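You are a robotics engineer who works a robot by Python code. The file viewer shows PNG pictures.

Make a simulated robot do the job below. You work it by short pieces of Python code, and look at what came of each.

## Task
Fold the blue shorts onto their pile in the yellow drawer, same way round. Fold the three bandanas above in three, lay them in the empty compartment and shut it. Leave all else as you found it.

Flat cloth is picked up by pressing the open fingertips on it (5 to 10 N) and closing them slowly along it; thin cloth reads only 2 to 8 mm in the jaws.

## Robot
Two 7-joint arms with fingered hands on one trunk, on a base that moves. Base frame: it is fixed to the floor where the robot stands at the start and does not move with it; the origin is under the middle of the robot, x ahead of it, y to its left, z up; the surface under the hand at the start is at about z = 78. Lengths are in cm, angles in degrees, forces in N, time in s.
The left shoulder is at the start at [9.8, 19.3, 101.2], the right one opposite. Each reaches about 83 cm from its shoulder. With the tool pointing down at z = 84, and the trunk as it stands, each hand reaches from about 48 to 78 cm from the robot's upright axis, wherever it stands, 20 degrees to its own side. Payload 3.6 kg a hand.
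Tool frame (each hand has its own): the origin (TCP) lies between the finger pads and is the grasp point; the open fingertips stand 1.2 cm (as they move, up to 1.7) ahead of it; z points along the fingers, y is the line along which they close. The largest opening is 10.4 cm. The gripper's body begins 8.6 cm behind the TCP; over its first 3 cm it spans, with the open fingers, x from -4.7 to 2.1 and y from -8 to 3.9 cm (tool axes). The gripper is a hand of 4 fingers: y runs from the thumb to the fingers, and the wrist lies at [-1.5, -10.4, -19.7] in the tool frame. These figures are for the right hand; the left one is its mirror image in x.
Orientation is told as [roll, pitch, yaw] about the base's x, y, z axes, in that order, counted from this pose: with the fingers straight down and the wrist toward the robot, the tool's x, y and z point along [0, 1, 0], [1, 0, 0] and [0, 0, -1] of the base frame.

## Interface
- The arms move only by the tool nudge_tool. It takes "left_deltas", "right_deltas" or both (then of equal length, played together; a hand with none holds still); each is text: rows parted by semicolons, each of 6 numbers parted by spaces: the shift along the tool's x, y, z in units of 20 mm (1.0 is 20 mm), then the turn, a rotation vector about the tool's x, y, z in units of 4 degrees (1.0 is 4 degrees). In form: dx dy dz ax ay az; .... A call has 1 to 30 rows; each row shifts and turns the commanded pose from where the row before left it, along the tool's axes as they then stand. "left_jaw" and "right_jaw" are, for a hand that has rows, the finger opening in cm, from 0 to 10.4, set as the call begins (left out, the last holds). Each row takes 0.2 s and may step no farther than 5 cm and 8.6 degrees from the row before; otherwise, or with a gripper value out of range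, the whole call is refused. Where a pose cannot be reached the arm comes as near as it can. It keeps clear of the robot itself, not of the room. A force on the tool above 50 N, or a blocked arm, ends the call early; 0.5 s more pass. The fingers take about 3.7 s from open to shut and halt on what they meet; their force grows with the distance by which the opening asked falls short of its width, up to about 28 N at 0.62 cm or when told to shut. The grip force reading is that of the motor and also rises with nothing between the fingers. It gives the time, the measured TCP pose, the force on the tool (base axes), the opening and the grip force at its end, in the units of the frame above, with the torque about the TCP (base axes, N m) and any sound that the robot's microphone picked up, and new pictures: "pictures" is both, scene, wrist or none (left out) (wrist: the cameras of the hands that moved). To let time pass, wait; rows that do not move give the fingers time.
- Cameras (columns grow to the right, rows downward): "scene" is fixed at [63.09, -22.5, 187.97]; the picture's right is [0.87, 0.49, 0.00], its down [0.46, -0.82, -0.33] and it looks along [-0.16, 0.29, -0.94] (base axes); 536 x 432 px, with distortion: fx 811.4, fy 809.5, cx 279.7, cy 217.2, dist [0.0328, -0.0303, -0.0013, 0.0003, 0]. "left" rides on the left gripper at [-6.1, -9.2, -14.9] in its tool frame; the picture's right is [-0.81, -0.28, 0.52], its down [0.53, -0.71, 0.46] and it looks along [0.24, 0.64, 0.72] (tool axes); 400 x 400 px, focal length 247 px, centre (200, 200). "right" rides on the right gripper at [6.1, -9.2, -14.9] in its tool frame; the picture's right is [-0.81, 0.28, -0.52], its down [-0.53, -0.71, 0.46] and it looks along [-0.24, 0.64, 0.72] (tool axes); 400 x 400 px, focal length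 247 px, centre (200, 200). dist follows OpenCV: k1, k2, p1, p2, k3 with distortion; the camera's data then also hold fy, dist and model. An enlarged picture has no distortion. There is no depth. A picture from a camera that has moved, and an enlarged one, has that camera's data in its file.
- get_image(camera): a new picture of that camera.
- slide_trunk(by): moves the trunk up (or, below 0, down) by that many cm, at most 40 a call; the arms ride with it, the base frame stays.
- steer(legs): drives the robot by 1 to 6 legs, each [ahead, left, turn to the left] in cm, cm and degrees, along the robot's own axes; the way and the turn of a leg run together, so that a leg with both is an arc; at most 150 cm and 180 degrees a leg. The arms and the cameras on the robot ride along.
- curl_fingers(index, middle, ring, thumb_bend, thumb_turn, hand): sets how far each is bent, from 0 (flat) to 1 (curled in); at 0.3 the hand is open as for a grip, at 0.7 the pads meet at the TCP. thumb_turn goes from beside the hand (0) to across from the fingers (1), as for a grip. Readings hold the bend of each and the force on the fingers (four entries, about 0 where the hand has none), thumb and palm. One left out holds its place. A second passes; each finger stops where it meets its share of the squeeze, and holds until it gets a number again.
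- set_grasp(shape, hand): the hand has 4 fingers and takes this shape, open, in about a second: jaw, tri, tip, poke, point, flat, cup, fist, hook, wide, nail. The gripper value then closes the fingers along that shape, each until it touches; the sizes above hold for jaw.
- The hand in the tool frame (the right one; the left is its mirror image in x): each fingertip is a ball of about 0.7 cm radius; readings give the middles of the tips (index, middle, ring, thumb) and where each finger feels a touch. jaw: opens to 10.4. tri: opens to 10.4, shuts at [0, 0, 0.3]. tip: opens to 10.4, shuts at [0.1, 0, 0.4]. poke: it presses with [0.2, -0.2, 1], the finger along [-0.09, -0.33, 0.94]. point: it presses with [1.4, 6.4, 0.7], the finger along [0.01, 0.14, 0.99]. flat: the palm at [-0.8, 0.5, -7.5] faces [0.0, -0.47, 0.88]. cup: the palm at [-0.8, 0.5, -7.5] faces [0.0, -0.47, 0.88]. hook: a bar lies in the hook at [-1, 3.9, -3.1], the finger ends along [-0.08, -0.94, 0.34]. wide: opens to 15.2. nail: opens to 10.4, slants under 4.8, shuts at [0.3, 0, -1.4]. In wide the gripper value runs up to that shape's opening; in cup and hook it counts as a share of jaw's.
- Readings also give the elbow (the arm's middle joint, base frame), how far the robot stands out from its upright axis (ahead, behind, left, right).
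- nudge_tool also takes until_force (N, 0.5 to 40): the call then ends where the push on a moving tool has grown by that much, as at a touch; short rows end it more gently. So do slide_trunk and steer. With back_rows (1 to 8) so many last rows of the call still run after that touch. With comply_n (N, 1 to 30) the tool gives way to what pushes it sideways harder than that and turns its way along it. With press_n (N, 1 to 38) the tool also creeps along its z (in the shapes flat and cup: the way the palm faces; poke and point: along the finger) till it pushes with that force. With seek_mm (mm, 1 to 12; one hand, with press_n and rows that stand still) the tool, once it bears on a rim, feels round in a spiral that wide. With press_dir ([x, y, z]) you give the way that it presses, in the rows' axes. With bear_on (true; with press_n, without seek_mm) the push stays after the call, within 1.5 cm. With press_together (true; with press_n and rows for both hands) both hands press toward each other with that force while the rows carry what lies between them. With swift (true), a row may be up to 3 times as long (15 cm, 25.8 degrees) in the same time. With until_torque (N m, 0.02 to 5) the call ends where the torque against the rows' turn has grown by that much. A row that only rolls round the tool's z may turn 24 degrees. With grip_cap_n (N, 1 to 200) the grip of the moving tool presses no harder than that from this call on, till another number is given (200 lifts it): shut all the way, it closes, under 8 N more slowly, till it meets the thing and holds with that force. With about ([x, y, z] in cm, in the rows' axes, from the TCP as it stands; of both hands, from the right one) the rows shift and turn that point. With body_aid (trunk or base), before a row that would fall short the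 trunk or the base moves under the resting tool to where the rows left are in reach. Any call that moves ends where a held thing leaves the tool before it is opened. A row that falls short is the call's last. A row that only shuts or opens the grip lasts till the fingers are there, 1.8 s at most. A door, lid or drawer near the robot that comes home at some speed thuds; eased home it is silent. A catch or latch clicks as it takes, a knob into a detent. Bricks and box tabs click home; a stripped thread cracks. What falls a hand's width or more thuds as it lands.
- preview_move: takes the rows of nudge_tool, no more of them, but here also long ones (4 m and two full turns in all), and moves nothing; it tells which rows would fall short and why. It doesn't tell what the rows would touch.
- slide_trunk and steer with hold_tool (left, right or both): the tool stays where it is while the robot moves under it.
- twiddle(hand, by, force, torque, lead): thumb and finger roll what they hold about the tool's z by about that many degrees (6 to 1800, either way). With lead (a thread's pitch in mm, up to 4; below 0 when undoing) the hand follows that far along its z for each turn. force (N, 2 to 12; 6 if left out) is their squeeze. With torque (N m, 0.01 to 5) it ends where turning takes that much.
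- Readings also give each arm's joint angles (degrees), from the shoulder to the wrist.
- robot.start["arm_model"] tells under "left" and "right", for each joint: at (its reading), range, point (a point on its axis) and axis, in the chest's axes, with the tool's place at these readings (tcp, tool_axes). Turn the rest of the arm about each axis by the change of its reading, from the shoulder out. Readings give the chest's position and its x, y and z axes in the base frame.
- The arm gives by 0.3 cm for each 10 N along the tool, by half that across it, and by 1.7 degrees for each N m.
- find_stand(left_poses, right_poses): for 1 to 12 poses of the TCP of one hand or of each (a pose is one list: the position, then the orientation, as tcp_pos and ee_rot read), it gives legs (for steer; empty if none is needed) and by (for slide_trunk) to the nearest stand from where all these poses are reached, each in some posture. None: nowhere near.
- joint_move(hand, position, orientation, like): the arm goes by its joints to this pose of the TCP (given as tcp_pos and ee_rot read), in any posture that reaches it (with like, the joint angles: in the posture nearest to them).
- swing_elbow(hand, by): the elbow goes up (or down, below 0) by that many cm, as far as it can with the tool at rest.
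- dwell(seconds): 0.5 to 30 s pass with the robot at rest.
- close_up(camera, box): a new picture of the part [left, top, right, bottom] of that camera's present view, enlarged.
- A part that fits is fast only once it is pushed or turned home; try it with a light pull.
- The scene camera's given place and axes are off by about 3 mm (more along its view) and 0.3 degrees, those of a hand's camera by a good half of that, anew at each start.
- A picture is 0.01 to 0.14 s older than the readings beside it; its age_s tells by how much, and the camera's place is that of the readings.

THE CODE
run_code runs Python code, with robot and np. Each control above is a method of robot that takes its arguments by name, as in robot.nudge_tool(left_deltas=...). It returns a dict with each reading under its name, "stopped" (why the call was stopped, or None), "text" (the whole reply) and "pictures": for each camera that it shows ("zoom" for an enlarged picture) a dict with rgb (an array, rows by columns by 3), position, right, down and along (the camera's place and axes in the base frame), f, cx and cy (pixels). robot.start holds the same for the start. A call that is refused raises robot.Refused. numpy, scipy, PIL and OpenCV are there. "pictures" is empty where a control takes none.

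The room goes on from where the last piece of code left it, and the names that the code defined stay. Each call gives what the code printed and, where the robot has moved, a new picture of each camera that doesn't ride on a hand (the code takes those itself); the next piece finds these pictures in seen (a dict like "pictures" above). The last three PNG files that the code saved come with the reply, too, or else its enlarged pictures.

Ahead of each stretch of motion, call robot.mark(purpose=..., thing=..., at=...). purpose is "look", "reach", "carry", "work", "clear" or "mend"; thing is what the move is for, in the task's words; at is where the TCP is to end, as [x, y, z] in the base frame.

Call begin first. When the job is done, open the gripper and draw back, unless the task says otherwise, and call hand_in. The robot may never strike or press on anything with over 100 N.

Request:
begin()

```text
The code runs in /workdir/runs/start0.
time: 0.0
left_tcp_pos: [52.21, 26.51, 92.11]
left_ee_rot: [0.0, 0.1, 0.1]
left_contact_force: [0.0, 0.0, 0.0]
left_torque: [0.0, 0.0, 0.0]
left_gripper_width: 10.37
left_grasp_force: 0.1
left_shape: jaw
left_bend: [0.3, 0.3, 0.3, 0.3, 0.97]
left_finger forces: [0.0, 0.0, 0.1, 0.1, 0.1, 0.1]
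left_fingertips: [[-0.52, 5.78, 0.28], [1.17, 5.93, 0.39], [2.68, 6.03, -0.03], [-0.04, -5.9, 0.2]]
left_joint angles: [101.6, 62.3, -36.5, 120.7, 65.9, -97.3, 44.1]
left_elbow: [25.3, 46.1, 96.4]
right_tcp_pos: [52.77, -16.52, 99.37]
right_ee_rot: [0.0, 0.0, 0.0]
right_contact_force: [0.0, 0.0, 0.0]
right_torque: [0.0, 0.0, 0.0]
right_gripper_width: 10.37
right_grasp_force: 0.1
right_shape: jaw
right_bend: [0.3, 0.3, 0.3, 0.3, 0.97]
right_finger forces: [0.0, 0.1, 0.0, 0.0, 0.1, 0.0]
right_fingertips: [[0.59, 5.79, 0.23], [-1.07, 5.86, 0.41], [-2.81, 5.86, -0.05], [0.07, -5.85, 0.23]]
right_joint angles: [139.9, 50.8, -70.0, 115.3, -103.4, 97.0, -119.0]
right_elbow: [30.9, -41.7, 107.0]
trunk travel left (down, up): [-24.0, 29.7]
robot x, y, heading: [0.07, 0.34, 0.1]
stands out: [60.0, 29.0, 54.0, 49.0]
chest position: [8.24, 0.0, 102.43]
chest axes: [[0.7956, 0.0, -0.6059], [0.0, 1.0, 0.0], [0.6059, 0.0, 0.7956]]
at 0 s; pictures: scene
```

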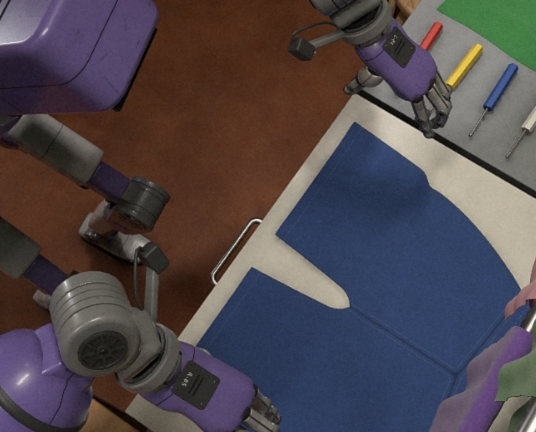

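```python
import json
from PIL import Image
print(robot.start.keys())
print(robot.start['text'])
for c in ['scene','left','right']:
    r=robot.get_image(camera=c)
    p=r['pictures'][c]
    print(c,{k:v for k,v in p.items() if k!='rgb'})
    Image.fromarray(p['rgb']).resize((p['rgb'].shape[1]*2,p['rgb'].shape[0]*2),Image.LANCZOS).save(f'{c}.png')
print(json.dumps(robot.start['arm_model'],default=str))
```

```text
dict_keys(['stopped', 'text', 'time', 'left_tcp_pos', 'left_ee_rot', 'left_contact_force', 'left_torque', 'left_gripper_width', 'left_grasp_force', 'left_shape', 'left_bend', 'left_finger forces', 'left_fingertips', 'left_joint angles', 'left_elbow', 'right_tcp_pos', 'right_ee_rot', 'right_contact_force', 'right_torque', 'right_gripper_width', 'right_grasp_force', 'right_shape', 'right_bend', 'right_finger forces', 'right_fingertips', 'right_joint angles', 'right_elbow', 'trunk travel left (down, up)', 'robot x, y, heading', 'stands out', 'chest position', 'chest axes', 'pictures', 'arm_model'])
time: 0.0
left_tcp_pos: [52.21, 26.51, 92.11]
left_ee_rot: [0.0, 0.1, 0.1]
left_contact_force: [0.0, 0.0, 0.0]
left_torque: [0.0, 0.0, 0.0]
left_gripper_width: 10.37
left_grasp_force: 0.1
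left_shape: jaw
left_bend: [0.3, 0.3, 0.3, 0.3, 0.97]
left_finger forces: [0.0, 0.0, 0.1, 0.1, 0.1, 0.1]
left_fingertips: [[-0.52, 5.78, 0.28], [1.17, 5.93, 0.39], [2.68, 6.03, -0.03], [-0.04, -5.9, 0.2]]
left_joint angles: [101.6, 62.3, -36.5, 120.7, 65.9, -97.3, 44.1]
left_elbow: [25.3, 46.1, 96.4]
right_tcp_pos: [52.77, -16.52, 99.37]
right_ee_rot: [0.0, 0.0, 0.0]
right_contact_force: [0.0, 0.0, 0.0]
right_torque: [0.0, 0.0, 0.0]
right_gripper_width: 10.37
right_grasp_force: 0.1
right_shape: jaw
right_bend: [0.3, 0.3, 0.3, 0.3, 0.97]
right_finger forces: [0.0, 0.1, 0.0, 0.0, 0.1, 0.0]
right_fingertips: [[0.59, 5.79, 0.23], [-1.07, 5.86, 0.41], [-2.81, 5.86, -0.05], [0.07, -5.85, 0.23]]
right_joint angles: [139.9, 50.8, -70.0, 115.3, -103.4, 97.0, -119.0]
right_elbow: [30.9, -41.7, 107.0]
trunk travel left (down, up): [-24.0, 29.7]
robot x, y, heading: [0.07, 0.34, 0.1]
stands out: [60.0, 29.0, 54.0, 49.0]
chest position: [8.24, 0.0, 102.43]
chest axes: [[0.7956, 0.0, -0.6059], [0.0, 1.0, 0.0], [0.6059, 0.0, 0.7956]]
scene {'position': array([ 63.09, -22.5 , 187.97]), 'right': array([0.8736, 0.4867, 0.    ]), 'down': array([ 0.459 , -0.8238, -0.3326]), 'along': array([-0.1619,  0.2906, -0.9431]), 'f': 811.4, 'cx': 279.7, 'cy': 217.2, 'fy': 809.5, 'dist': array([ 0.0328, -0.0303, -0.0013,  0.0003,  0.    ]), 'model': 'radial', 'age_s': 0.108}
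left {'position': array([ 43.05,  20.33, 107.02]), 'right': array([-0.275 , -0.811 , -0.5163]), 'down': array([-0.7149,  0.5317, -0.4542]), 'along': array([ 0.6429,  0.2443, -0.726 ]), 'f': 246.7, 'cx': 200.0, 'cy': 200.0, 'age_s': 0.034}
right {'position': array([ 43.6 , -10.34, 114.27]), 'right': array([ 0.2753, -0.8101,  0.5176]), 'down': array([-0.7135, -0.5331, -0.4548]), 'along': array([ 0.6443, -0.244 , -0.7248]), 'f': 246.7, 'cx': 200.0, 'cy': 200.0, 'age_s': 0.032}
{"left": {"at": [101.58, 62.27, -36.48, 120.73, 65.88, -97.34, 44.14], "range": [[-66.0, 170.0], [-23.0, 147.0], [-147.0, 147.0], [2.0, 144.0], [-164.0, 164.0], [-115.0, 115.0], [-172.0, 172.0]], "point": [[2.0, 12.46, 0.0], [2.0, 19.26, 0.0], [6.27, 27.55, 0.87], [17.25, 46.07, 5.52], [19.58, 41.52, 13.72], [20.99, 28.0, 27.82], [26.28, 28.01, 26.33]], "axis": [[0.0, -1.0, 0.0], [-0.2007, 0.0, 0.9797], [-0.4558, -0.8852, -0.0934], [0.8166, -0.3741, -0.4396], [-0.0716, 0.6901, -0.7202], [-0.1891, -0.7183, -0.6695], [-0.9622, -0.0006, 0.2724]], "slides": [false, false, false, false, false, false, false], "tcp": [41.23, 26.51, 18.43], "tool_axes": [[-0.0008, 1.0, -0.0007], [0.7966, 0.0011, 0.6045], [0.6045, -0.0001, -0.7966]]}, "right": {"at": [139.92, 50.81, -69.99, 115.26, -103.45, 96.98, -119.04], "range": [[-66.0, 170.0], [-23.0, 147.0], [-147.0, 147.0], [2.0, 144.0], [-164.0, 164.0], [-115.0, 115.0], [-172.0, 172.0]], "point": [[2.0, -12.46, 0.0], [2.0, -19.26, 0.0], [5.81, -26.52, 4.53], [15.3, -41.71, 17.35], [16.75, -35.02, 24.17], [17.02, -18.03, 33.91], [22.32, -18.03, 32.42]], "axis": [[0.0, -1.0, 0.0], [0.7652, 0.0, -0.6438], [0.4068, -0.7751, 0.4835], [-0.8897, -0.2162, 0.4021], [0.0137, 0.8677, 0.4969], [-0.2369, 0.4857, -0.8414], [0.9626, -0.0001, -0.271]], "slides": [false, false, false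, false, false, false, false], "tcp": [37.28, -16.53, 24.54], "tool_axes": [[0.0002, 1.0, 0.0002], [0.7957, -0.0003, 0.6056], [0.6056, 0.0001, -0.7957]]}}
at 0 s; pictures: scene.png, left.png, right.png
```

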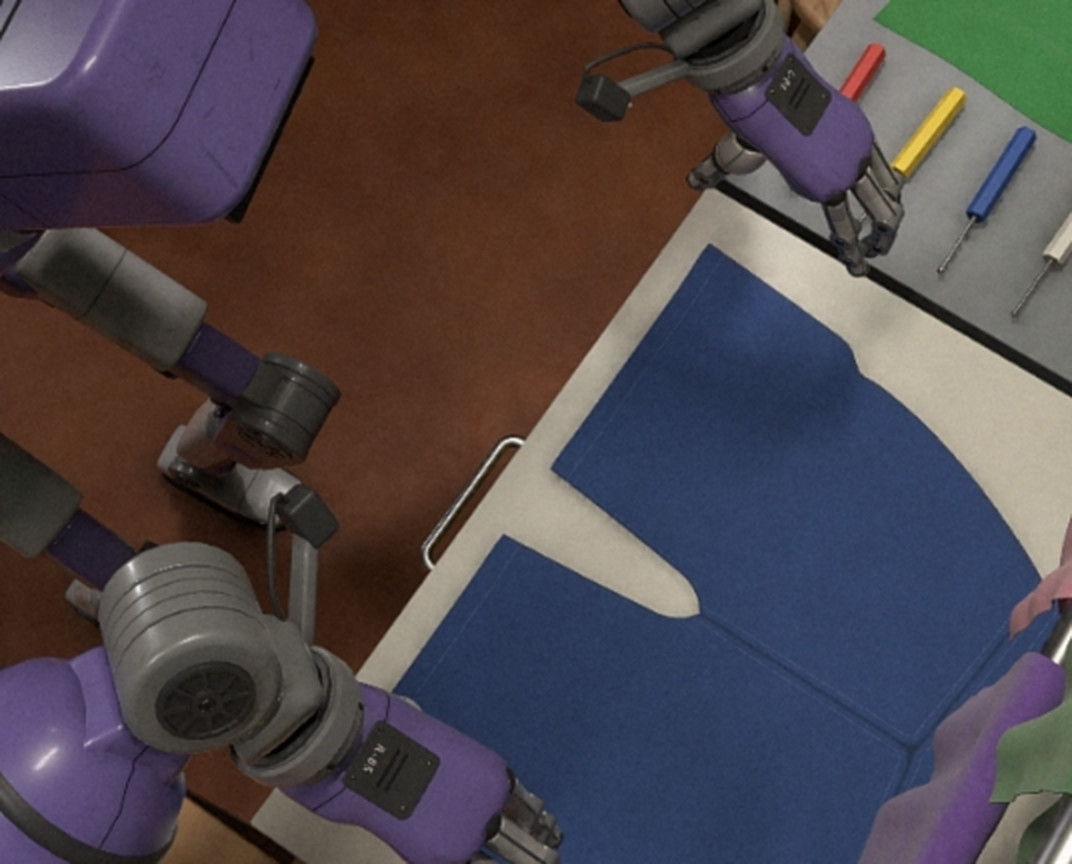

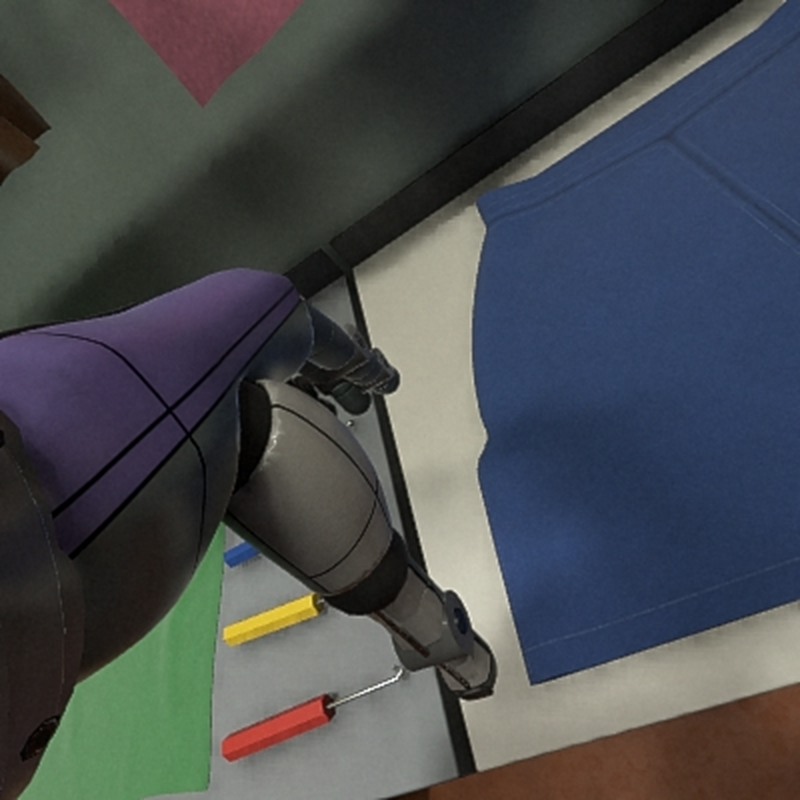

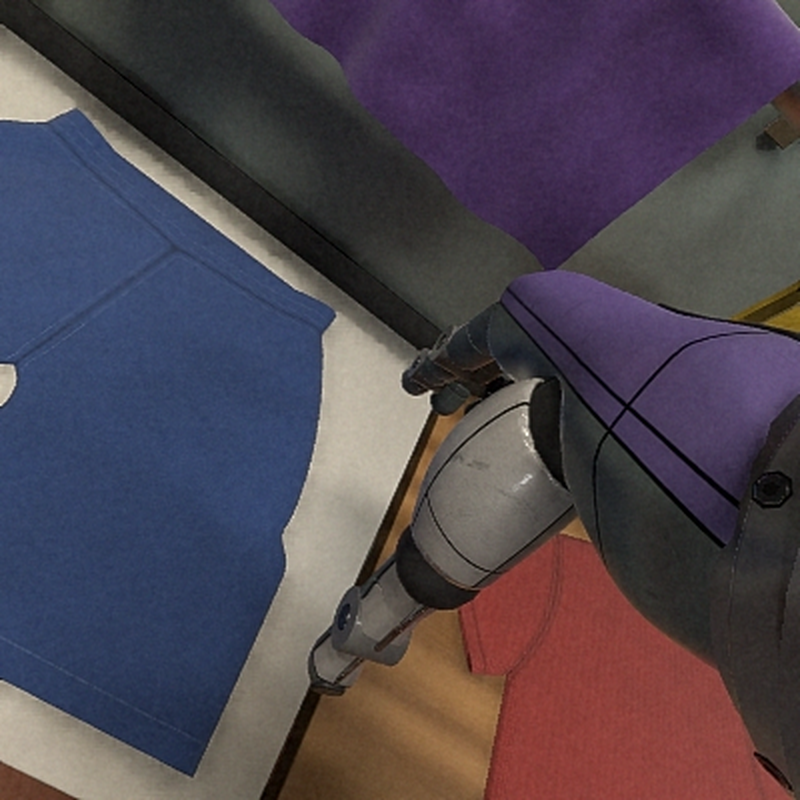

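```python
import cv2, numpy as np
from scipy.spatial.transform import Rotation as Rot
def proj(p,X):
    X=np.asarray(X,float); d=X-p['position']
    x=d@p['right']; y=d@p['down']; z=d@p['along']
    x=x/z; y=y/z
    if 'dist' in p and p['dist'] is not None:
        k1,k2,p1,p2,k3=p['dist']; r2=x*x+y*y
        rad=1+k1*r2+k2*r2**2+k3*r2**3
        x,y=x*rad+2*p1*x*y+p2*(r2+2*x*x), y*rad+p1*(r2+2*y*y)+2*p2*x*y
    u=p['f']*x+p['cx']; v=p.get('fy',p['f'])*y+p['cy']
    return np.stack([u,v],-1), z
def ray(p,u,v):
    x=(u-p['cx'])/p['f']; y=(v-p['cy'])/p.get('fy',p['f'])
    if 'dist' in p and p['dist'] is not None:
        K=np.array([[p['f'],0,p['cx']],[0,p.get('fy',p['f']),p['cy']],[0,0,1]])
        x,y=cv2.undistortPoints(np.array([[[u,v]]],float),K,np.array(p['dist'],float))[0,0]
    d=p['right']*x+p['down']*y+p['along']
    return d/np.linalg.norm(d)
def hit(p,u,v,z=78,axis=2):
    d=ray(p,u,v); t=(z-p['position'][axis])/d[axis]
    return p['position']+t*d
def tri(obs):
    A=np.zeros((3,3));b=np.zeros(3)
    for p,u,v in obs:
        d=ray(p,u,v);M=np.eye(3)-np.outer(d,d);A+=M;b+=M@p['position']
    X=np.linalg.solve(A,b)
    return X,[round(float(np.linalg.norm(np.cross(X-p['position'],ray(p,u,v)))),2) for p,u,v in obs]
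def ortho(p,z=78,xr=(30,100),yr=(-45,45),s=10,grid=5,name=None):
    # picture: up = +x, left = +y
    xs=np.arange(xr[1],xr[0],-1/s); ys=np.arange(yr[1],yr[0],-1/s)
    Y,X=np.meshgrid(ys,xs)
    P=np.stack([X,Y,np.full_like(X,z)],-1)
    uv,zz=proj(p,P)
    uv[zz<=0.1]=-100
    d=P-p['position']; bad=(np.hypot(d@p['right'],d@p['down'])/np.maximum(zz,1e-3))>(0.6 if 'dist' in p and p['dist'] is not None else 5)
    uv[bad]=-100
    im=cv2.remap(p['rgb'],uv[...,0].astype(np.float32),uv[...,1].astype(np.float32),cv2.INTER_CUBIC)
    im=np.ascontiguousarray(im)
    if grid:
        ov=im.copy()
        for x in np.arange(np.ceil(xr[0]/grid)*grid,xr[1],grid):
            r=int(round((xr[1]-x)*s)); cv2.line(ov,(0,r),(im.shape[1],r),(255,255,255),1)
        for y in np.arange(np.ceil(yr[0]/grid)*grid,yr[1],grid):
            c=int(round((yr[1]-y)*s)); cv2.line(ov,(c,0),(c,im.shape[0]),(255,255,255),1)
        im=cv2.addWeighted(ov,0.25,im,0.75,0)
        for x in np.arange(np.ceil(xr[0]/grid)*grid,xr[1],grid):
            r=int(round((xr[1]-x)*s)); cv2.putText(im,f'{x:g}',(2,r-2),0,0.4,(255,255,0),1)
        for y in np.arange(np.ceil(yr[0]/grid)*grid,yr[1],grid):
            c=int(round((yr[1]-y)*s)); cv2.putText(im,f'{y:g}',(c+2,12),0,0.4,(255,255,0),1)
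    if name: Image.fromarray(im).save(name)
    return im
def grab(c):
    return robot.get_image(camera=c)['pictures'][c]
def show(p,name,k=2,gamma=1.0):
    a=p['rgb']
    if gamma!=1: a=(255*(a/255.)**gamma).astype(np.uint8)
    Image.fromarray(a).resize((int(a.shape[1]*k),int(a.shape[0]*k)),Image.LANCZOS).save(name)
S0=grab('scene');L0=grab('left');R0=grab('right')
ortho(S0,name='o1.png',xr=(20,100),yr=(-45,45))
ortho(L0,name='o2.png',xr=(20,100),yr=(-25,65))
ortho(R0,name='o3.png',xr=(20,100),yr=(-75,15))
```

```text
at 0 s; pictures: o1.png, o2.png, o3.png
```

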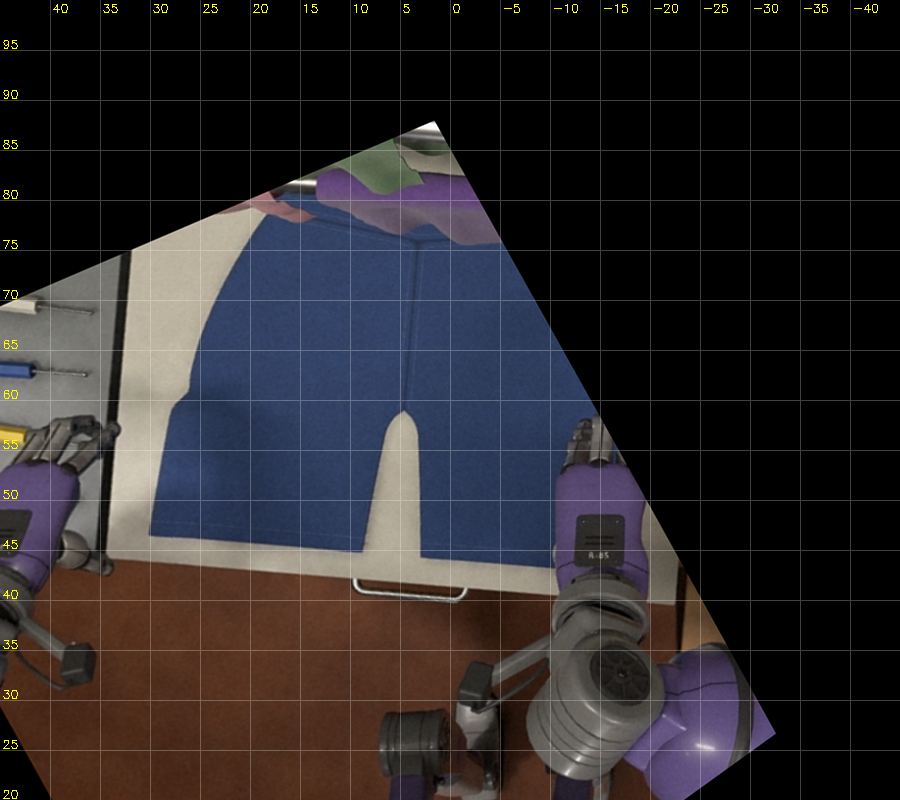

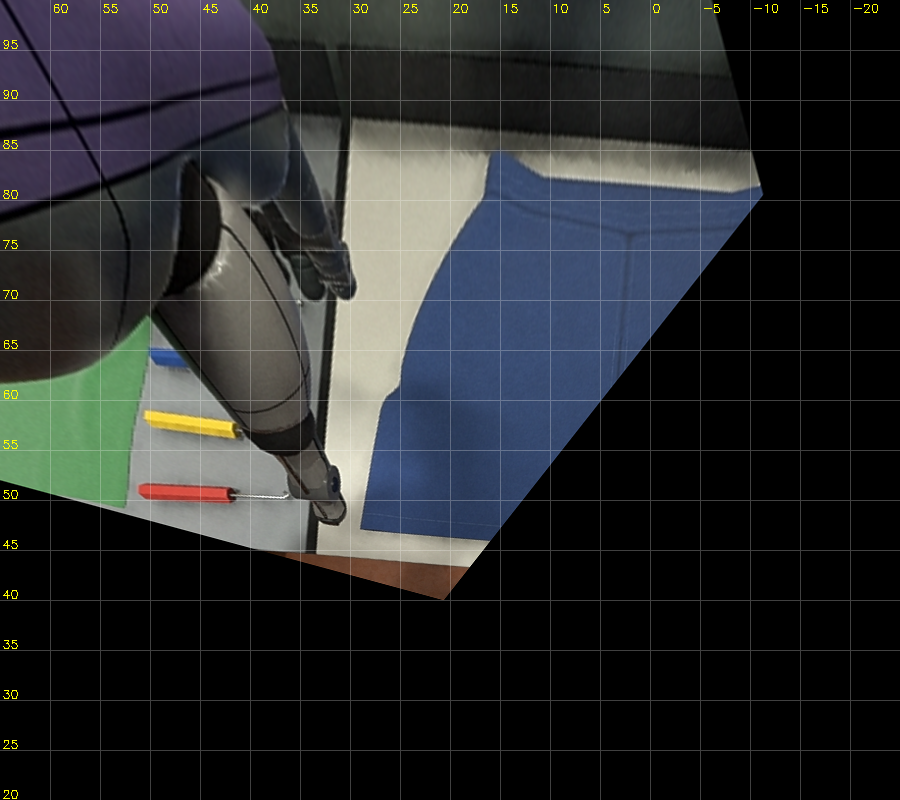

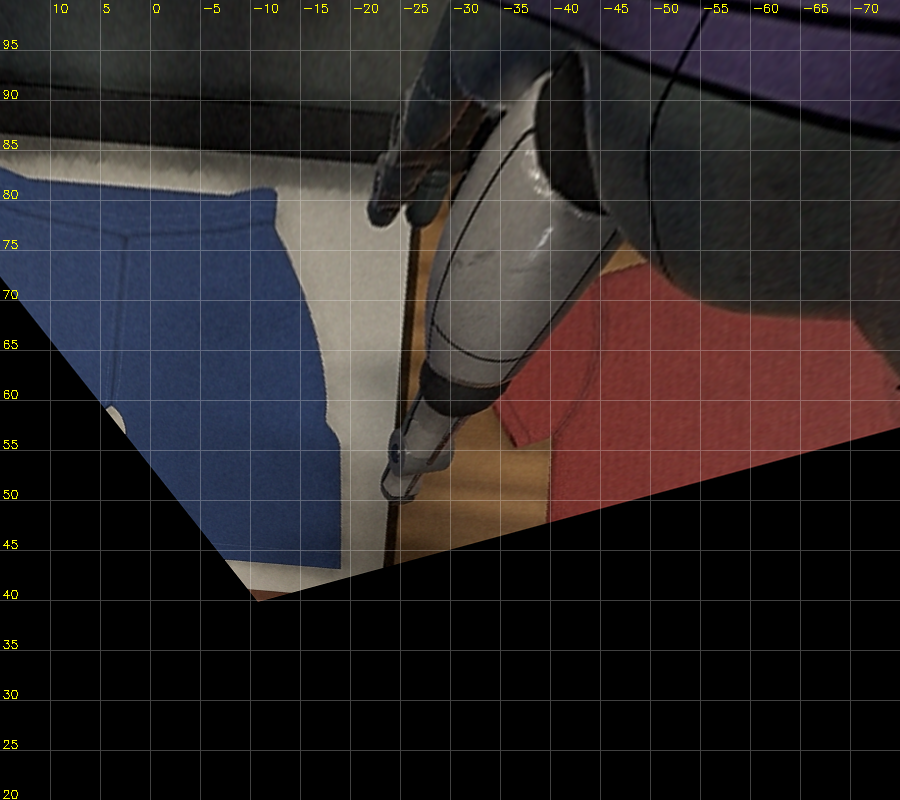

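```python
print(tri([(S0,710/2,244/2),(L0,530/2,684/2)]))
print(tri([(S0,908/2,747/2),(L0,669/2,136/2),(R0,176/2,249/2)]))
print(tri([(S0,699/2,611/2),(R0,14/2,366/2)]))
print(tri([(S0,715/2,187/2),(L0,478/2,770/2)]))
print(tri([(L0,477/2,203/2),(R0,-100,0)])[0]*0)
z=robot.close_up(camera='scene',box=[400,250,536,432])['pictures']['zoom'];show(z,'a.png',1)
z=robot.close_up(camera='scene',box=[180,190,300,310])['pictures']['zoom'];show(z,'b.png',1)
z=robot.close_up(camera='right',box=[250,0,400,200])['pictures']['zoom'];show(z,'c.png',1)
print(z['rgb'].shape)
```

```text
(array([46.94727706, 28.50616701, 80.70275335]), [0.32, 0.32])
(array([75.45121928,  2.55185534, 78.81245515]), [0.52, 0.08, 0.48])
(array([59.13000191,  4.12874708, 78.38450673]), [0.52, 0.52])
(array([44.78569573, 33.68940963, 78.50330547]), [0.54, 0.54])
[0. 0. 0.]
(400, 400, 3)
at 0 s; pictures: a.png, b.png, c.png
```

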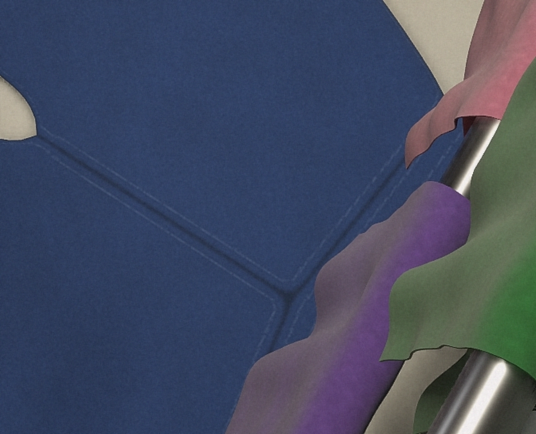

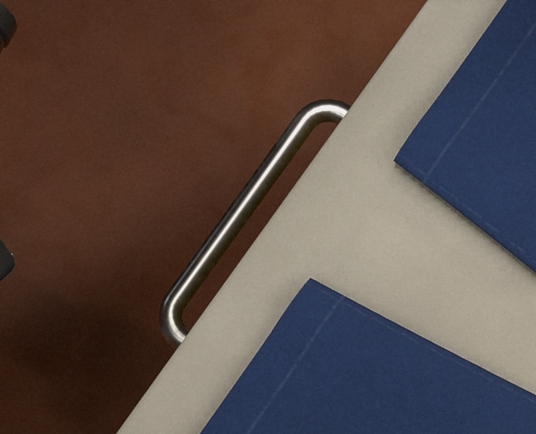

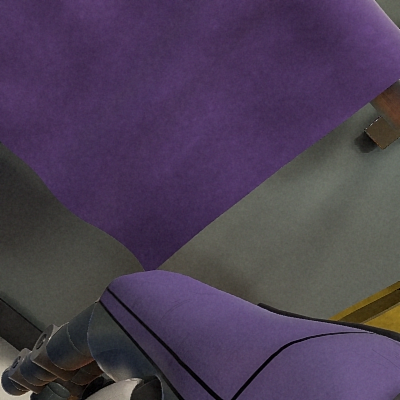

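```python
last=robot.start
def keep(r):
    global last
    last=r
    return r
def brief(r=None):
    r=r or last
    print('stopped:',r.get('stopped'),'t',r['time'],'base',r['robot x, y, heading'],'trunk',r['trunk travel left (down, up)'],'out',r['stands out'])
    for h in ['left','right']:
        print(' ',h,r[h+'_tcp_pos'],r[h+'_ee_rot'],'F',r[h+'_contact_force'],'w',r[h+'_gripper_width'],'gf',r[h+'_grasp_force'],'elb',r[h+'_elbow'])
def leg_to(x,y,hd):
    x0,y0,h0=last['robot x, y, heading']
    dh=hd-h0; a=np.radians(h0+dh/2)
    d=np.array([x-x0,y-y0]); c,s=np.cos(a),np.sin(a)
    k=1 if abs(dh)<1e-3 else np.radians(dh/2)/np.sin(np.radians(dh/2))
    return [float(k*(c*d[0]+s*d[1])),float(k*(-s*d[0]+c*d[1])),float(dh)]
robot.mark(purpose='look',thing='yellow drawer and bandanas',at=[29,33,92])
r=keep(robot.steer(legs=[leg_to(-25,11,-4.7)]))
print(r['text'])
L1=grab('left');R1=grab('right');show(L1,'l.png');show(R1,'r.png')
```

```text
time: 6.0
left_tcp_pos: [37.01, 30.37, 92.11]
left_ee_rot: [0.0, 0.1, -3.2]
left_contact_force: [0.1, 0.1, 0.0]
left_torque: [-0.02, 0.0, -0.01]
left_gripper_width: 10.37
left_grasp_force: 0.1
left_shape: jaw
left_bend: [0.3, 0.3, 0.3, 0.3, 0.97]
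left_finger forces: [0.0, 0.0, 0.0, 0.1, 0.0, 0.0]
left_fingertips: [[-0.52, 5.78, 0.28], [1.17, 5.93, 0.39], [2.68, 6.03, -0.03], [-0.04, -5.9, 0.2]]
left_joint angles: [101.6, 62.3, -36.5, 120.7, 65.9, -97.3, 44.1]
left_elbow: [11.3, 51.4, 96.4]
right_tcp_pos: [35.15, -12.63, 99.36]
right_ee_rot: [0.0, 0.0, -3.2]
right_contact_force: [-0.1, 0.0, 0.1]
right_torque: [0.0, -0.01, 0.0]
right_gripper_width: 10.37
right_grasp_force: 0.1
right_shape: jaw
right_bend: [0.3, 0.3, 0.3, 0.3, 0.97]
right_finger forces: [0.0, 0.0, 0.1, 0.1, 0.0, 0.0]
right_fingertips: [[0.59, 5.79, 0.23], [-1.07, 5.86, 0.41], [-2.81, 5.86, -0.05], [0.07, -5.85, 0.23]]
right_joint angles: [139.9, 50.8, -70.0, 115.3, -103.4, 97.0, -119.0]
right_elbow: [11.9, -36.5, 107.0]
trunk travel left (down, up): [-24.0, 29.7]
robot x, y, heading: [-16.33, 6.99, -3.6]
stands out: [60.0, 29.0, 54.0, 49.0]
chest position: [-8.38, 6.38, 102.43]
chest axes: [[0.7943, -0.0448, -0.6059], [0.0564, 0.9984, 0.0], [0.6049, -0.0341, 0.7956]]
stops so far: 1
stopped in leg 1: the robot was blocked (the scanner: something stands in the base's way); the commanded pose is now the measured one
at 6 s; pictures: scene, l.png, r.png
```

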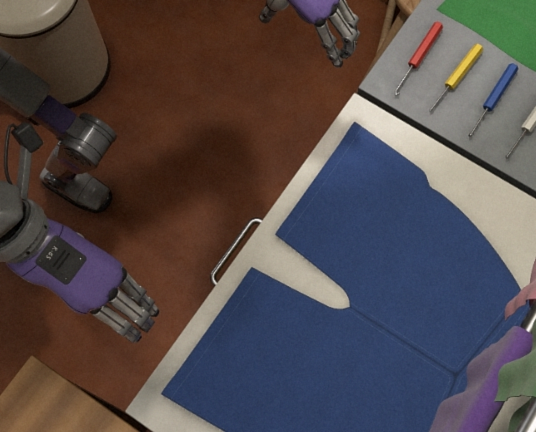

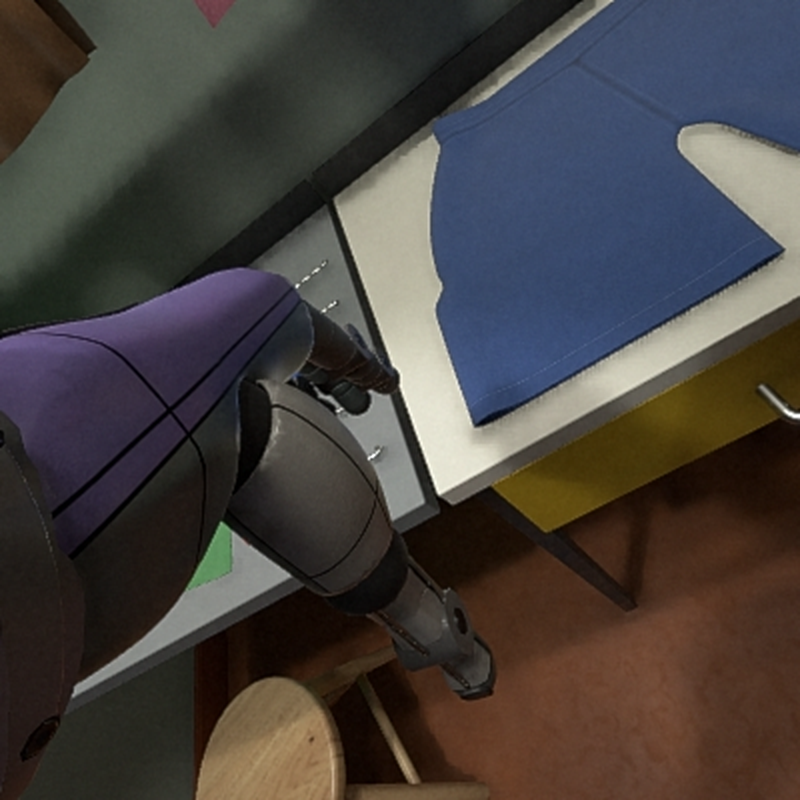

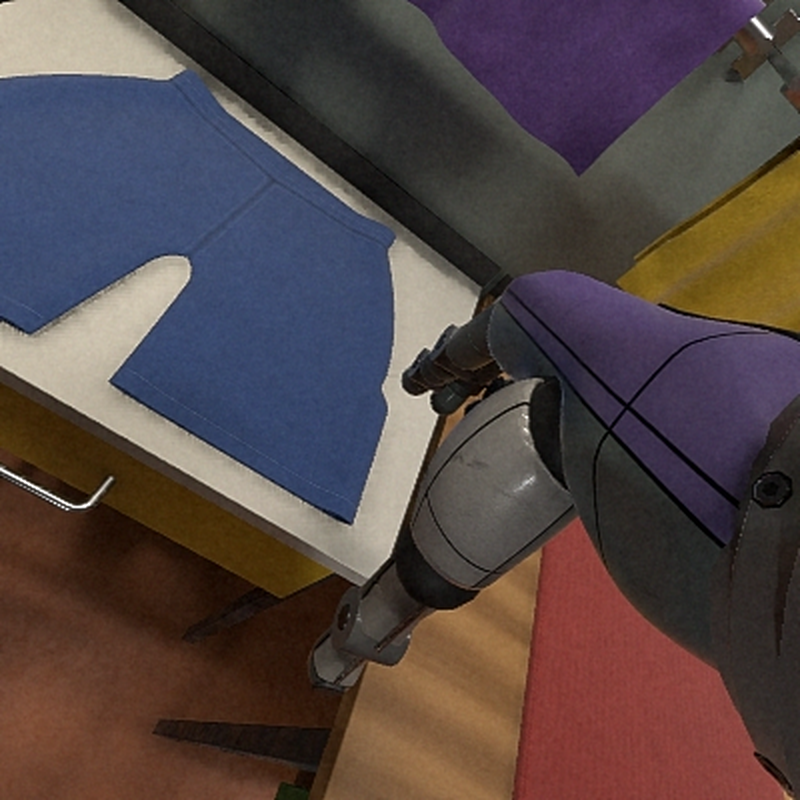

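```python
S1=grab('scene')
print(last['stopped'])
for uv in [(105,75),(60,103),(108,60),(100,200),(45,170)]:
    print(uv,hit(S1,*uv,z=0).round(1))
ortho(S1,z=0,xr=(-70,50),yr=(-40,100),s=6,grid=10,name='o1.png')
z=robot.close_up(camera='scene',box=[0,0,270,230])['pictures']['zoom'];show(z,'a.png',1.6,0.7)
# handle
print('handle R end',tri([(S1,216,283),(R1,78/2,506/2)]))
print('handle L end',tri([(S1,254,221),(L1,790/2,415/2)]))
print('tbl corner FL',tri([(S1,357.5,93.5),(L1,442/2,496/2),(L0,478/2,770/2)]))
print('hem L',tri([(S1,355,122),(L1,478/2,424/2),(L0,530/2,684/2)]))
print('hem Li',tri([(S1,276,234),(L1,784/2,250/2),(R1,33/2,334/2)]))
print('hem Ri',tri([(S1,252,267.5),(R1,110/2,381/2)]))
print('hem R',tri([(S1,161,394),(R1,351/2,523/2),(R0,194/2,776/2)]))
print('waist L',tri([(L0,477/2,203/2),(L1,433/2,122/2),(R1,189/2,69/2),(R0,79/2,109/2)]))
print('waist R',tri([(R0,335/2,312/2),(R1,395/2,235/2)]))
print('pink corner',tri([(L0,205/2,106/2),(L1,215/2,27/2)]))
print('purple corner',tri([(R0,550/2,272/2),(R1,580/2,175/2)]))
```

```text
stopped in leg 1: the robot was blocked (the scanner: something stands in the base's way); the commanded pose is now the measured one
(105, 75) [-28.2  47.7   0. ]
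(60, 103) [-33.8  35.2   0. ]
(108, 60) [-30.   51.8   0. ]
(100, 200) [-10.2  17.7   0. ]
(45, 170) [-26.6  17.8   0. ]
handle R end (array([39.17087262,  0.2948524 , 67.90938223]), [0.15, 0.15])
handle L end (array([39.76755286, 11.54768956, 69.78985384]), [0.16, 0.16])
tbl corner FL (array([44.67355515, 33.76913982, 77.77535539]), [0.8, 0.51, 0.3])
hem L (array([46.83595944, 28.74662288, 79.50634391]), [0.59, 0.47, 0.2])
hem Li (array([45.16400747,  8.08772234, 78.79753994]), [0.57, 0.13, 0.52])
hem Ri (array([44.64666722,  2.26974501, 78.99843657]), [0.41, 0.41])
hem R (array([ 42.97073128, -18.48707069,  79.60031762]), [0.24, 0.18, 0.35])
waist L (array([82.30148707, 15.88986334, 79.5646749 ]), [0.34, 0.35, 0.11, 0.11])
waist R (array([ 80.44181024, -12.51045419,  78.57570832]), [0.06, 0.06])
pink corner (array([77.28525775, 27.54517162, 99.72659263]), [0.01, 0.01])
purple corner (array([ 73.64373745, -21.9492662 ,  99.48476362]), [0.03, 0.03])
at 6 s; pictures: o1.png, a.png
```

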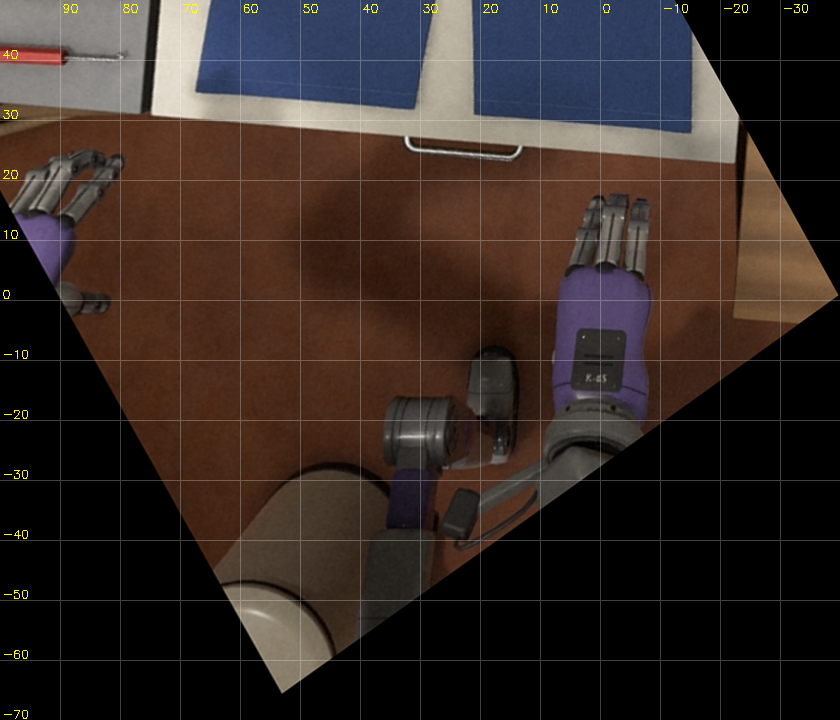

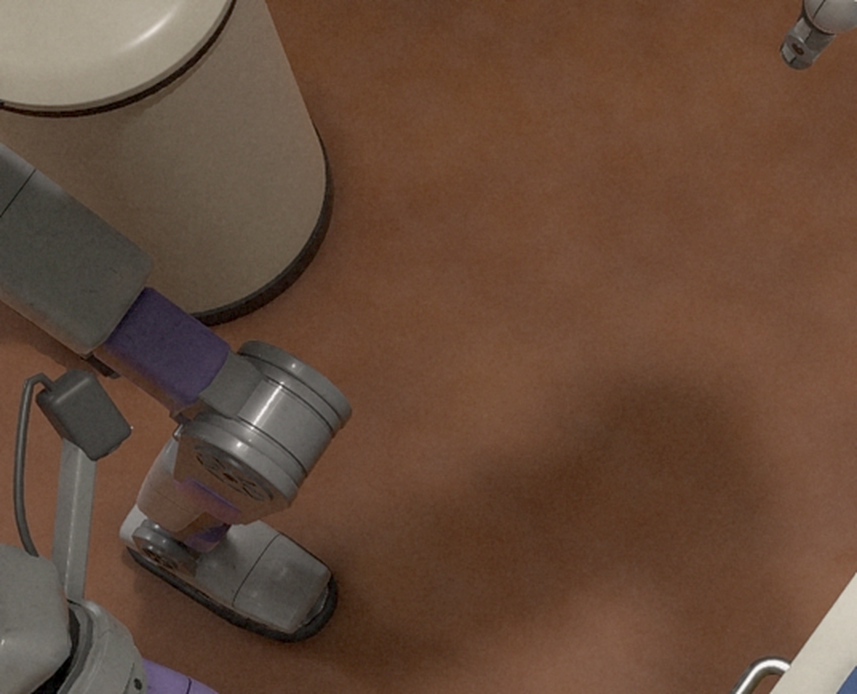

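```python
R00=np.array([[0,1,0],[1,0,0],[0,0,-1]],float).T
def RM(rpy): return Rot.from_euler('xyz',rpy,degrees=True).as_matrix()@R00
def RPY(R): return Rot.from_matrix(R@R00.T).as_euler('xyz',degrees=True)
def pose(h,r=None):
    r=r or last
    return np.array(r[h+'_tcp_pos'],float),RM(r[h+'_ee_rot'])
def rows_from(p,R,poses):
    out=[]
    for q,Q in poses:
        d=R.T@(np.asarray(q)-p)/2.0
        w=np.degrees(Rot.from_matrix(R.T@Q).as_rotvec())/4.0
        out.append(np.r_[d,w]); p,R=np.asarray(q,float),Q
    return out
def rtxt(rows): return '; '.join(' '.join(f'{v:.4f}' for v in r) for r in rows)
def slerp(A,B,t): return A@Rot.from_rotvec(t*Rot.from_matrix(A.T@B).as_rotvec()).as_matrix()
def ang(A,B): return np.degrees(np.linalg.norm(Rot.from_matrix(A.T@B).as_rotvec()))
zl=robot.close_up(camera='left',box=[320,140,400,220])['pictures']['zoom'];show(zl,'a.png',2,0.7)
zr=robot.close_up(camera='right',box=[0,200,80,280])['pictures']['zoom'];show(zr,'b.png',2,0.7)
zs=robot.close_up(camera='scene',box=[190,205,290,295])['pictures']['zoom'];show(zs,'c.png',2)
print({k:v for k,v in zl.items() if k!='rgb'}, zs['rgb'].shape)
```

```text
{'position': array([ 27.52,  24.72, 107.02]), 'right': array([-0.3203, -0.7942, -0.5162]), 'down': array([-0.6839,  0.571 , -0.4543]), 'along': array([ 0.6555,  0.2074, -0.7261]), 'f': 1233.7, 'cx': -600.0, 'cy': 300.0, 'age_s': 0.043} (434, 536, 3)
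at 6 s; pictures: a.png, b.png, c.png
```

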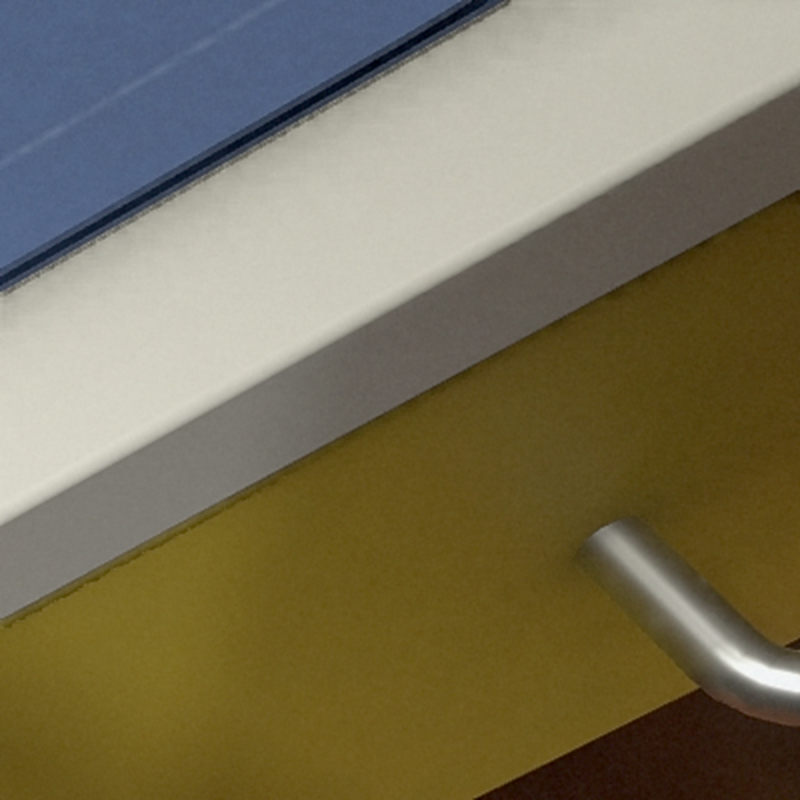

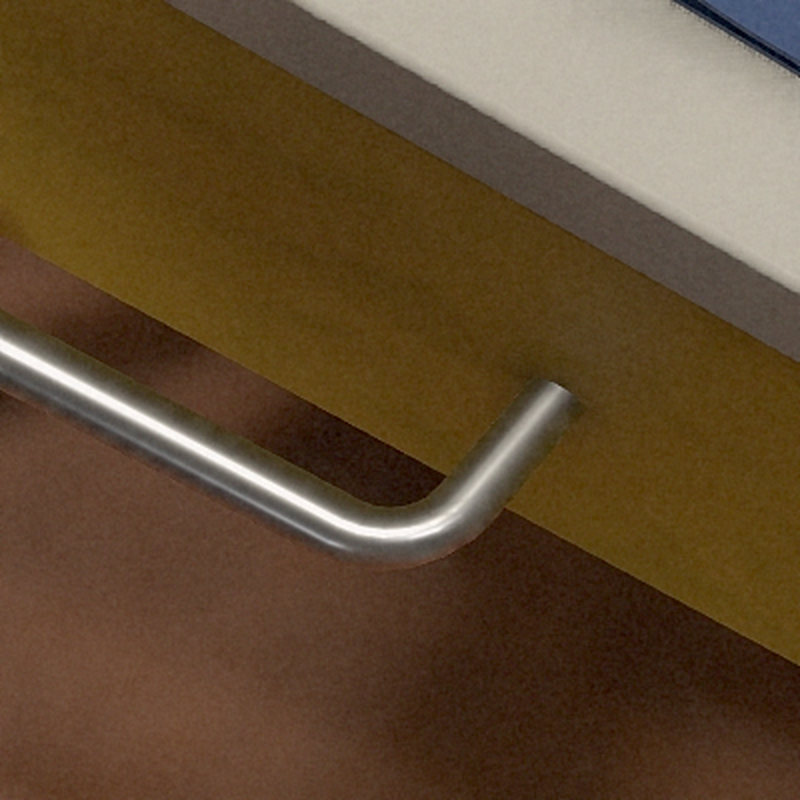

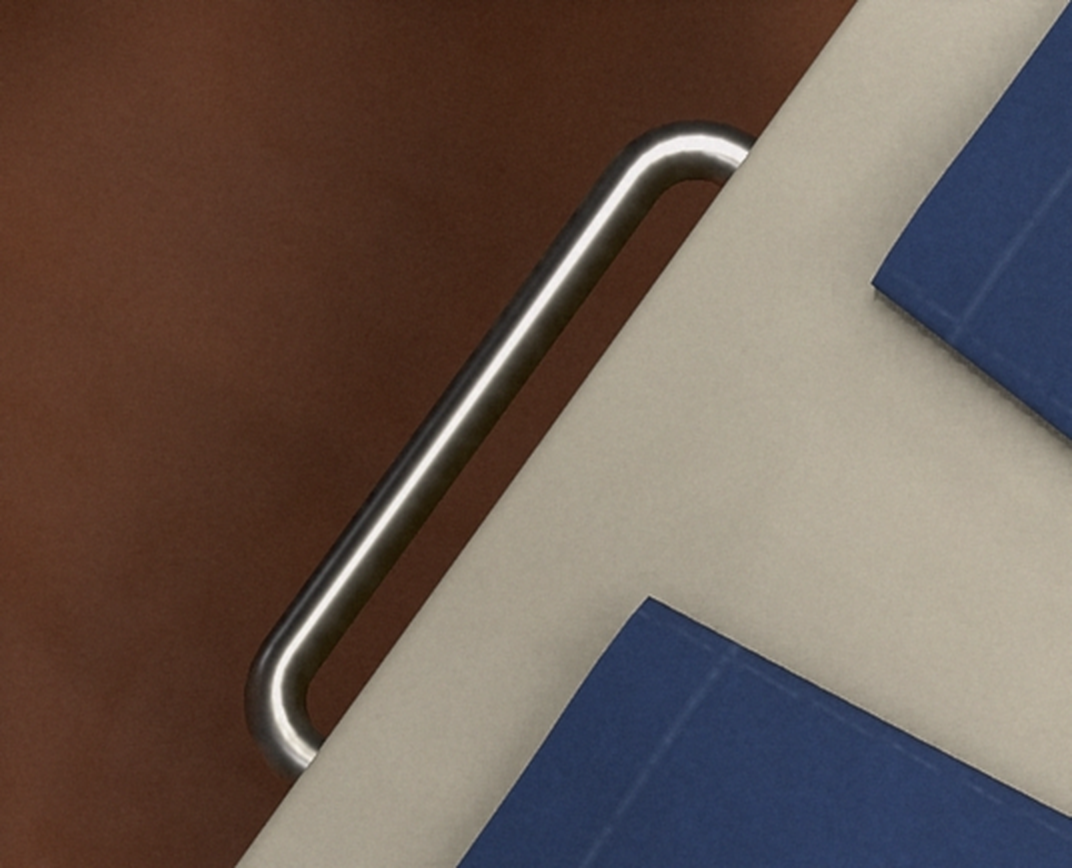

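```python
from scipy.optimize import least_squares
def adj(p,d):
    q=dict(p); C=np.stack([p['right'],p['down'],p['along']],1)
    C2=C@Rot.from_rotvec(np.radians(d[3:6])).as_matrix()
    q['position']=p['position']+C@d[:3]; q['right'],q['down'],q['along']=C2.T
    return q
def linedist(p,u,v,A,dv):
    # pixel distance of (u,v) from the image of a 3D line
    n=np.cross(A-p['position'],dv); n/=np.linalg.norm(n)
    return float(n@ray(p,u,v))
pts={
 'seamT':[('s',S0,908/2,747/2),('l',L0,669/2,136/2),('r',R0,176/2,249/2),('l',L1,578/2,63/2),('r',R1,275/2,181/2)],
 'hemL':[('s',S0,355,122),('l',L1,478/2,419/2),('l',L0,530/2,684/2)],
 'hemLi':[('s',zs,873/2,284/2),('l',L1,784/2,249/2),('r',R1,33/2,331/2)],
 'hemRi':[('s',zs,649/2,597/2),('r',R1,110/2,380/2)],
 'hemR':[('s',S1,161,394),('r',R1,351/2,520/2),('r',R0,194/2,776/2)],
 'waistL':[('l',L0,477/2,203/2),('l',L1,433/2,122/2),('r',R1,189/2,69/2),('r',R0,79/2,109/2)],
 'crotch':[('s',S0,699/2,611/2),('r',R1,190/2,261/2),('l',L1,682/2,128/2)],
}
names=list(pts)
def res(x):
    D={'s':x[0:6],'l':x[6:12],'r':x[12:18]}
    ox,oy,th,zt,ub,zh,uf,w,zb=x[18:27]
    U=np.array([np.cos(np.radians(th)),np.sin(np.radians(th)),0]);V=np.array([-U[1],U[0],0]);O=np.array([ox,oy,0]);Z=np.array([0,0,1.])
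    out=list(x[0:6]/np.array([.3,.3,.5,.3,.3,.3]))+list(x[6:18]/0.18)
    def L(c,p,u,v,A,dv,sig=0.0012): out.append(linedist(adj(p,D[c]),u/2,v/2,A,dv)/(sig*(0.4 if c=='s' else 1)))
    def P(c,p,u,v,X,sig=0.002): 
        q=adj(p,D[c]); d=X-q['position']; d/=np.linalg.norm(d); e=d-ray(q,u,v)
        out.extend([e@q['right']/(sig*(0.4 if c=='s' else 1)),e@q['down']/(sig*(0.4 if c=='s' else 1))])
    for c,p,u,v in [('l',zl,0,520),('l',zl,800,80),('r',zr,295,0),('r',zr,800,290),('s',zs,858,0),('s',zs,237,868),('l',L0,478,770),('l',L0,800,676),('l',L1,442,496),('s',S1,715,187),('s',S1,252,820)]: L(c,p,u,v,O+zt*Z,V,0.002)
    for c,p,u,v in [('l',zl,0,620),('l',zl,800,190),('r',zr,165,0),('r',zr,800,360)]: L(c,p,u,v,O+zb*Z,V)
    for c,p,u,v in [('l',zl,800,688),('r',zr,0,348),('r',zr,320,510),('s',zs,620,200),('s',zs,300,640)]: L(c,p,u,v,O+ub*U+zh*Z,V)
    P('l',zl,603/2,540/2,O+uf*U+w*V+zh*Z);P('r',zr,558/2,395/2,O+uf*U-w*V+zh*Z)
    L('l',zl,700,650,O+w*V+zh*Z,U);L('r',zr,470,505,O-w*V+zh*Z,U);L('s',zs,750,162,O+w*V+zh*Z,U,0.003);L('s',zs,308,763,O-w*V+zh*Z,U,0.003)
    for i,n in enumerate(names):
        for c,p,u,v in pts[n]: P(c,p,u,v,x[27+3*i:30+3*i],0.003)
    return np.array(out)
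x0=np.r_[np.zeros(18),42,6,-4.7,78,-3,68,2,6,75,np.concatenate([tri([(p,u,v) for c,p,u,v in pts[n]])[0] for n in names])]
sol=least_squares(res,x0,loss='soft_l1')
x=sol.x;print(x[:18].round(2).reshape(3,6));print(dict(zip('ox oy th zt ub zh uf w zb'.split(),x[18:27].round(2))))
for i,n in enumerate(names):print(n,x[27+3*i:30+3*i].round(2))
print(res(x).round(1))
```

```text
[[-0.    0.31  0.23 -0.28 -0.05 -0.25]
 [-0.05 -0.04 -0.05 -0.01  0.01  0.03]
 [-0.07  0.03 -0.03  0.1   0.01 -0.01]]
{'ox': np.float64(42.39), 'oy': np.float64(5.21), 'th': np.float64(-4.7), 'zt': np.float64(77.58), 'ub': np.float64(-3.23), 'zh': np.float64(68.71), 'uf': np.float64(0.06), 'w': np.float64(6.05), 'zb': np.float64(75.31)}
seamT [75.75  2.33 78.46]
hemL [47.06 28.49 79.43]
hemLi [45.38  7.8  78.54]
hemRi [44.89  2.05 78.55]
hemR [ 43.25 -18.84  78.74]
waistL [82.36 16.02 79.5 ]
crotch [59.31  3.74 78.21]
[-0.   1.   0.5 -0.9 -0.2 -0.8 -0.3 -0.2 -0.3 -0.   0.   0.1 -0.4  0.2
 -0.2  0.6  0.  -0.   0.4  0.1  0.2  0.2 -1.3 -0.5 -0.5  0.7 -1.9  2.8
 -0.   0.1 -0.5  0.2  0.3  3.4 -1.7 -0.3  0.   0.  -0.8  0.4  0.4  0.3
 -0.5  0.1  0.3  0.3 -0.4  1.2  0.   0.4 -0.4 -0.  -0.8 -0.7 -0.4 -0.3
 -0.6 -0.6 -2.8  0.6  1.2 -1.4  0.2 -0.1 -0.4 -0.6 -0.3  1.1  0.1 -0.1
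  0.1  0.1  0.7 -0.5  1.3  1.9 -0.2 -0.5  0.1 -1.1 -0.1  2.4  0.3 -0.1
 -0.4  0.1 -0.6  1.3 -0.9 -2.  -0.   0.2]
at 6 s; pictures: none, as the robot has not moved
```

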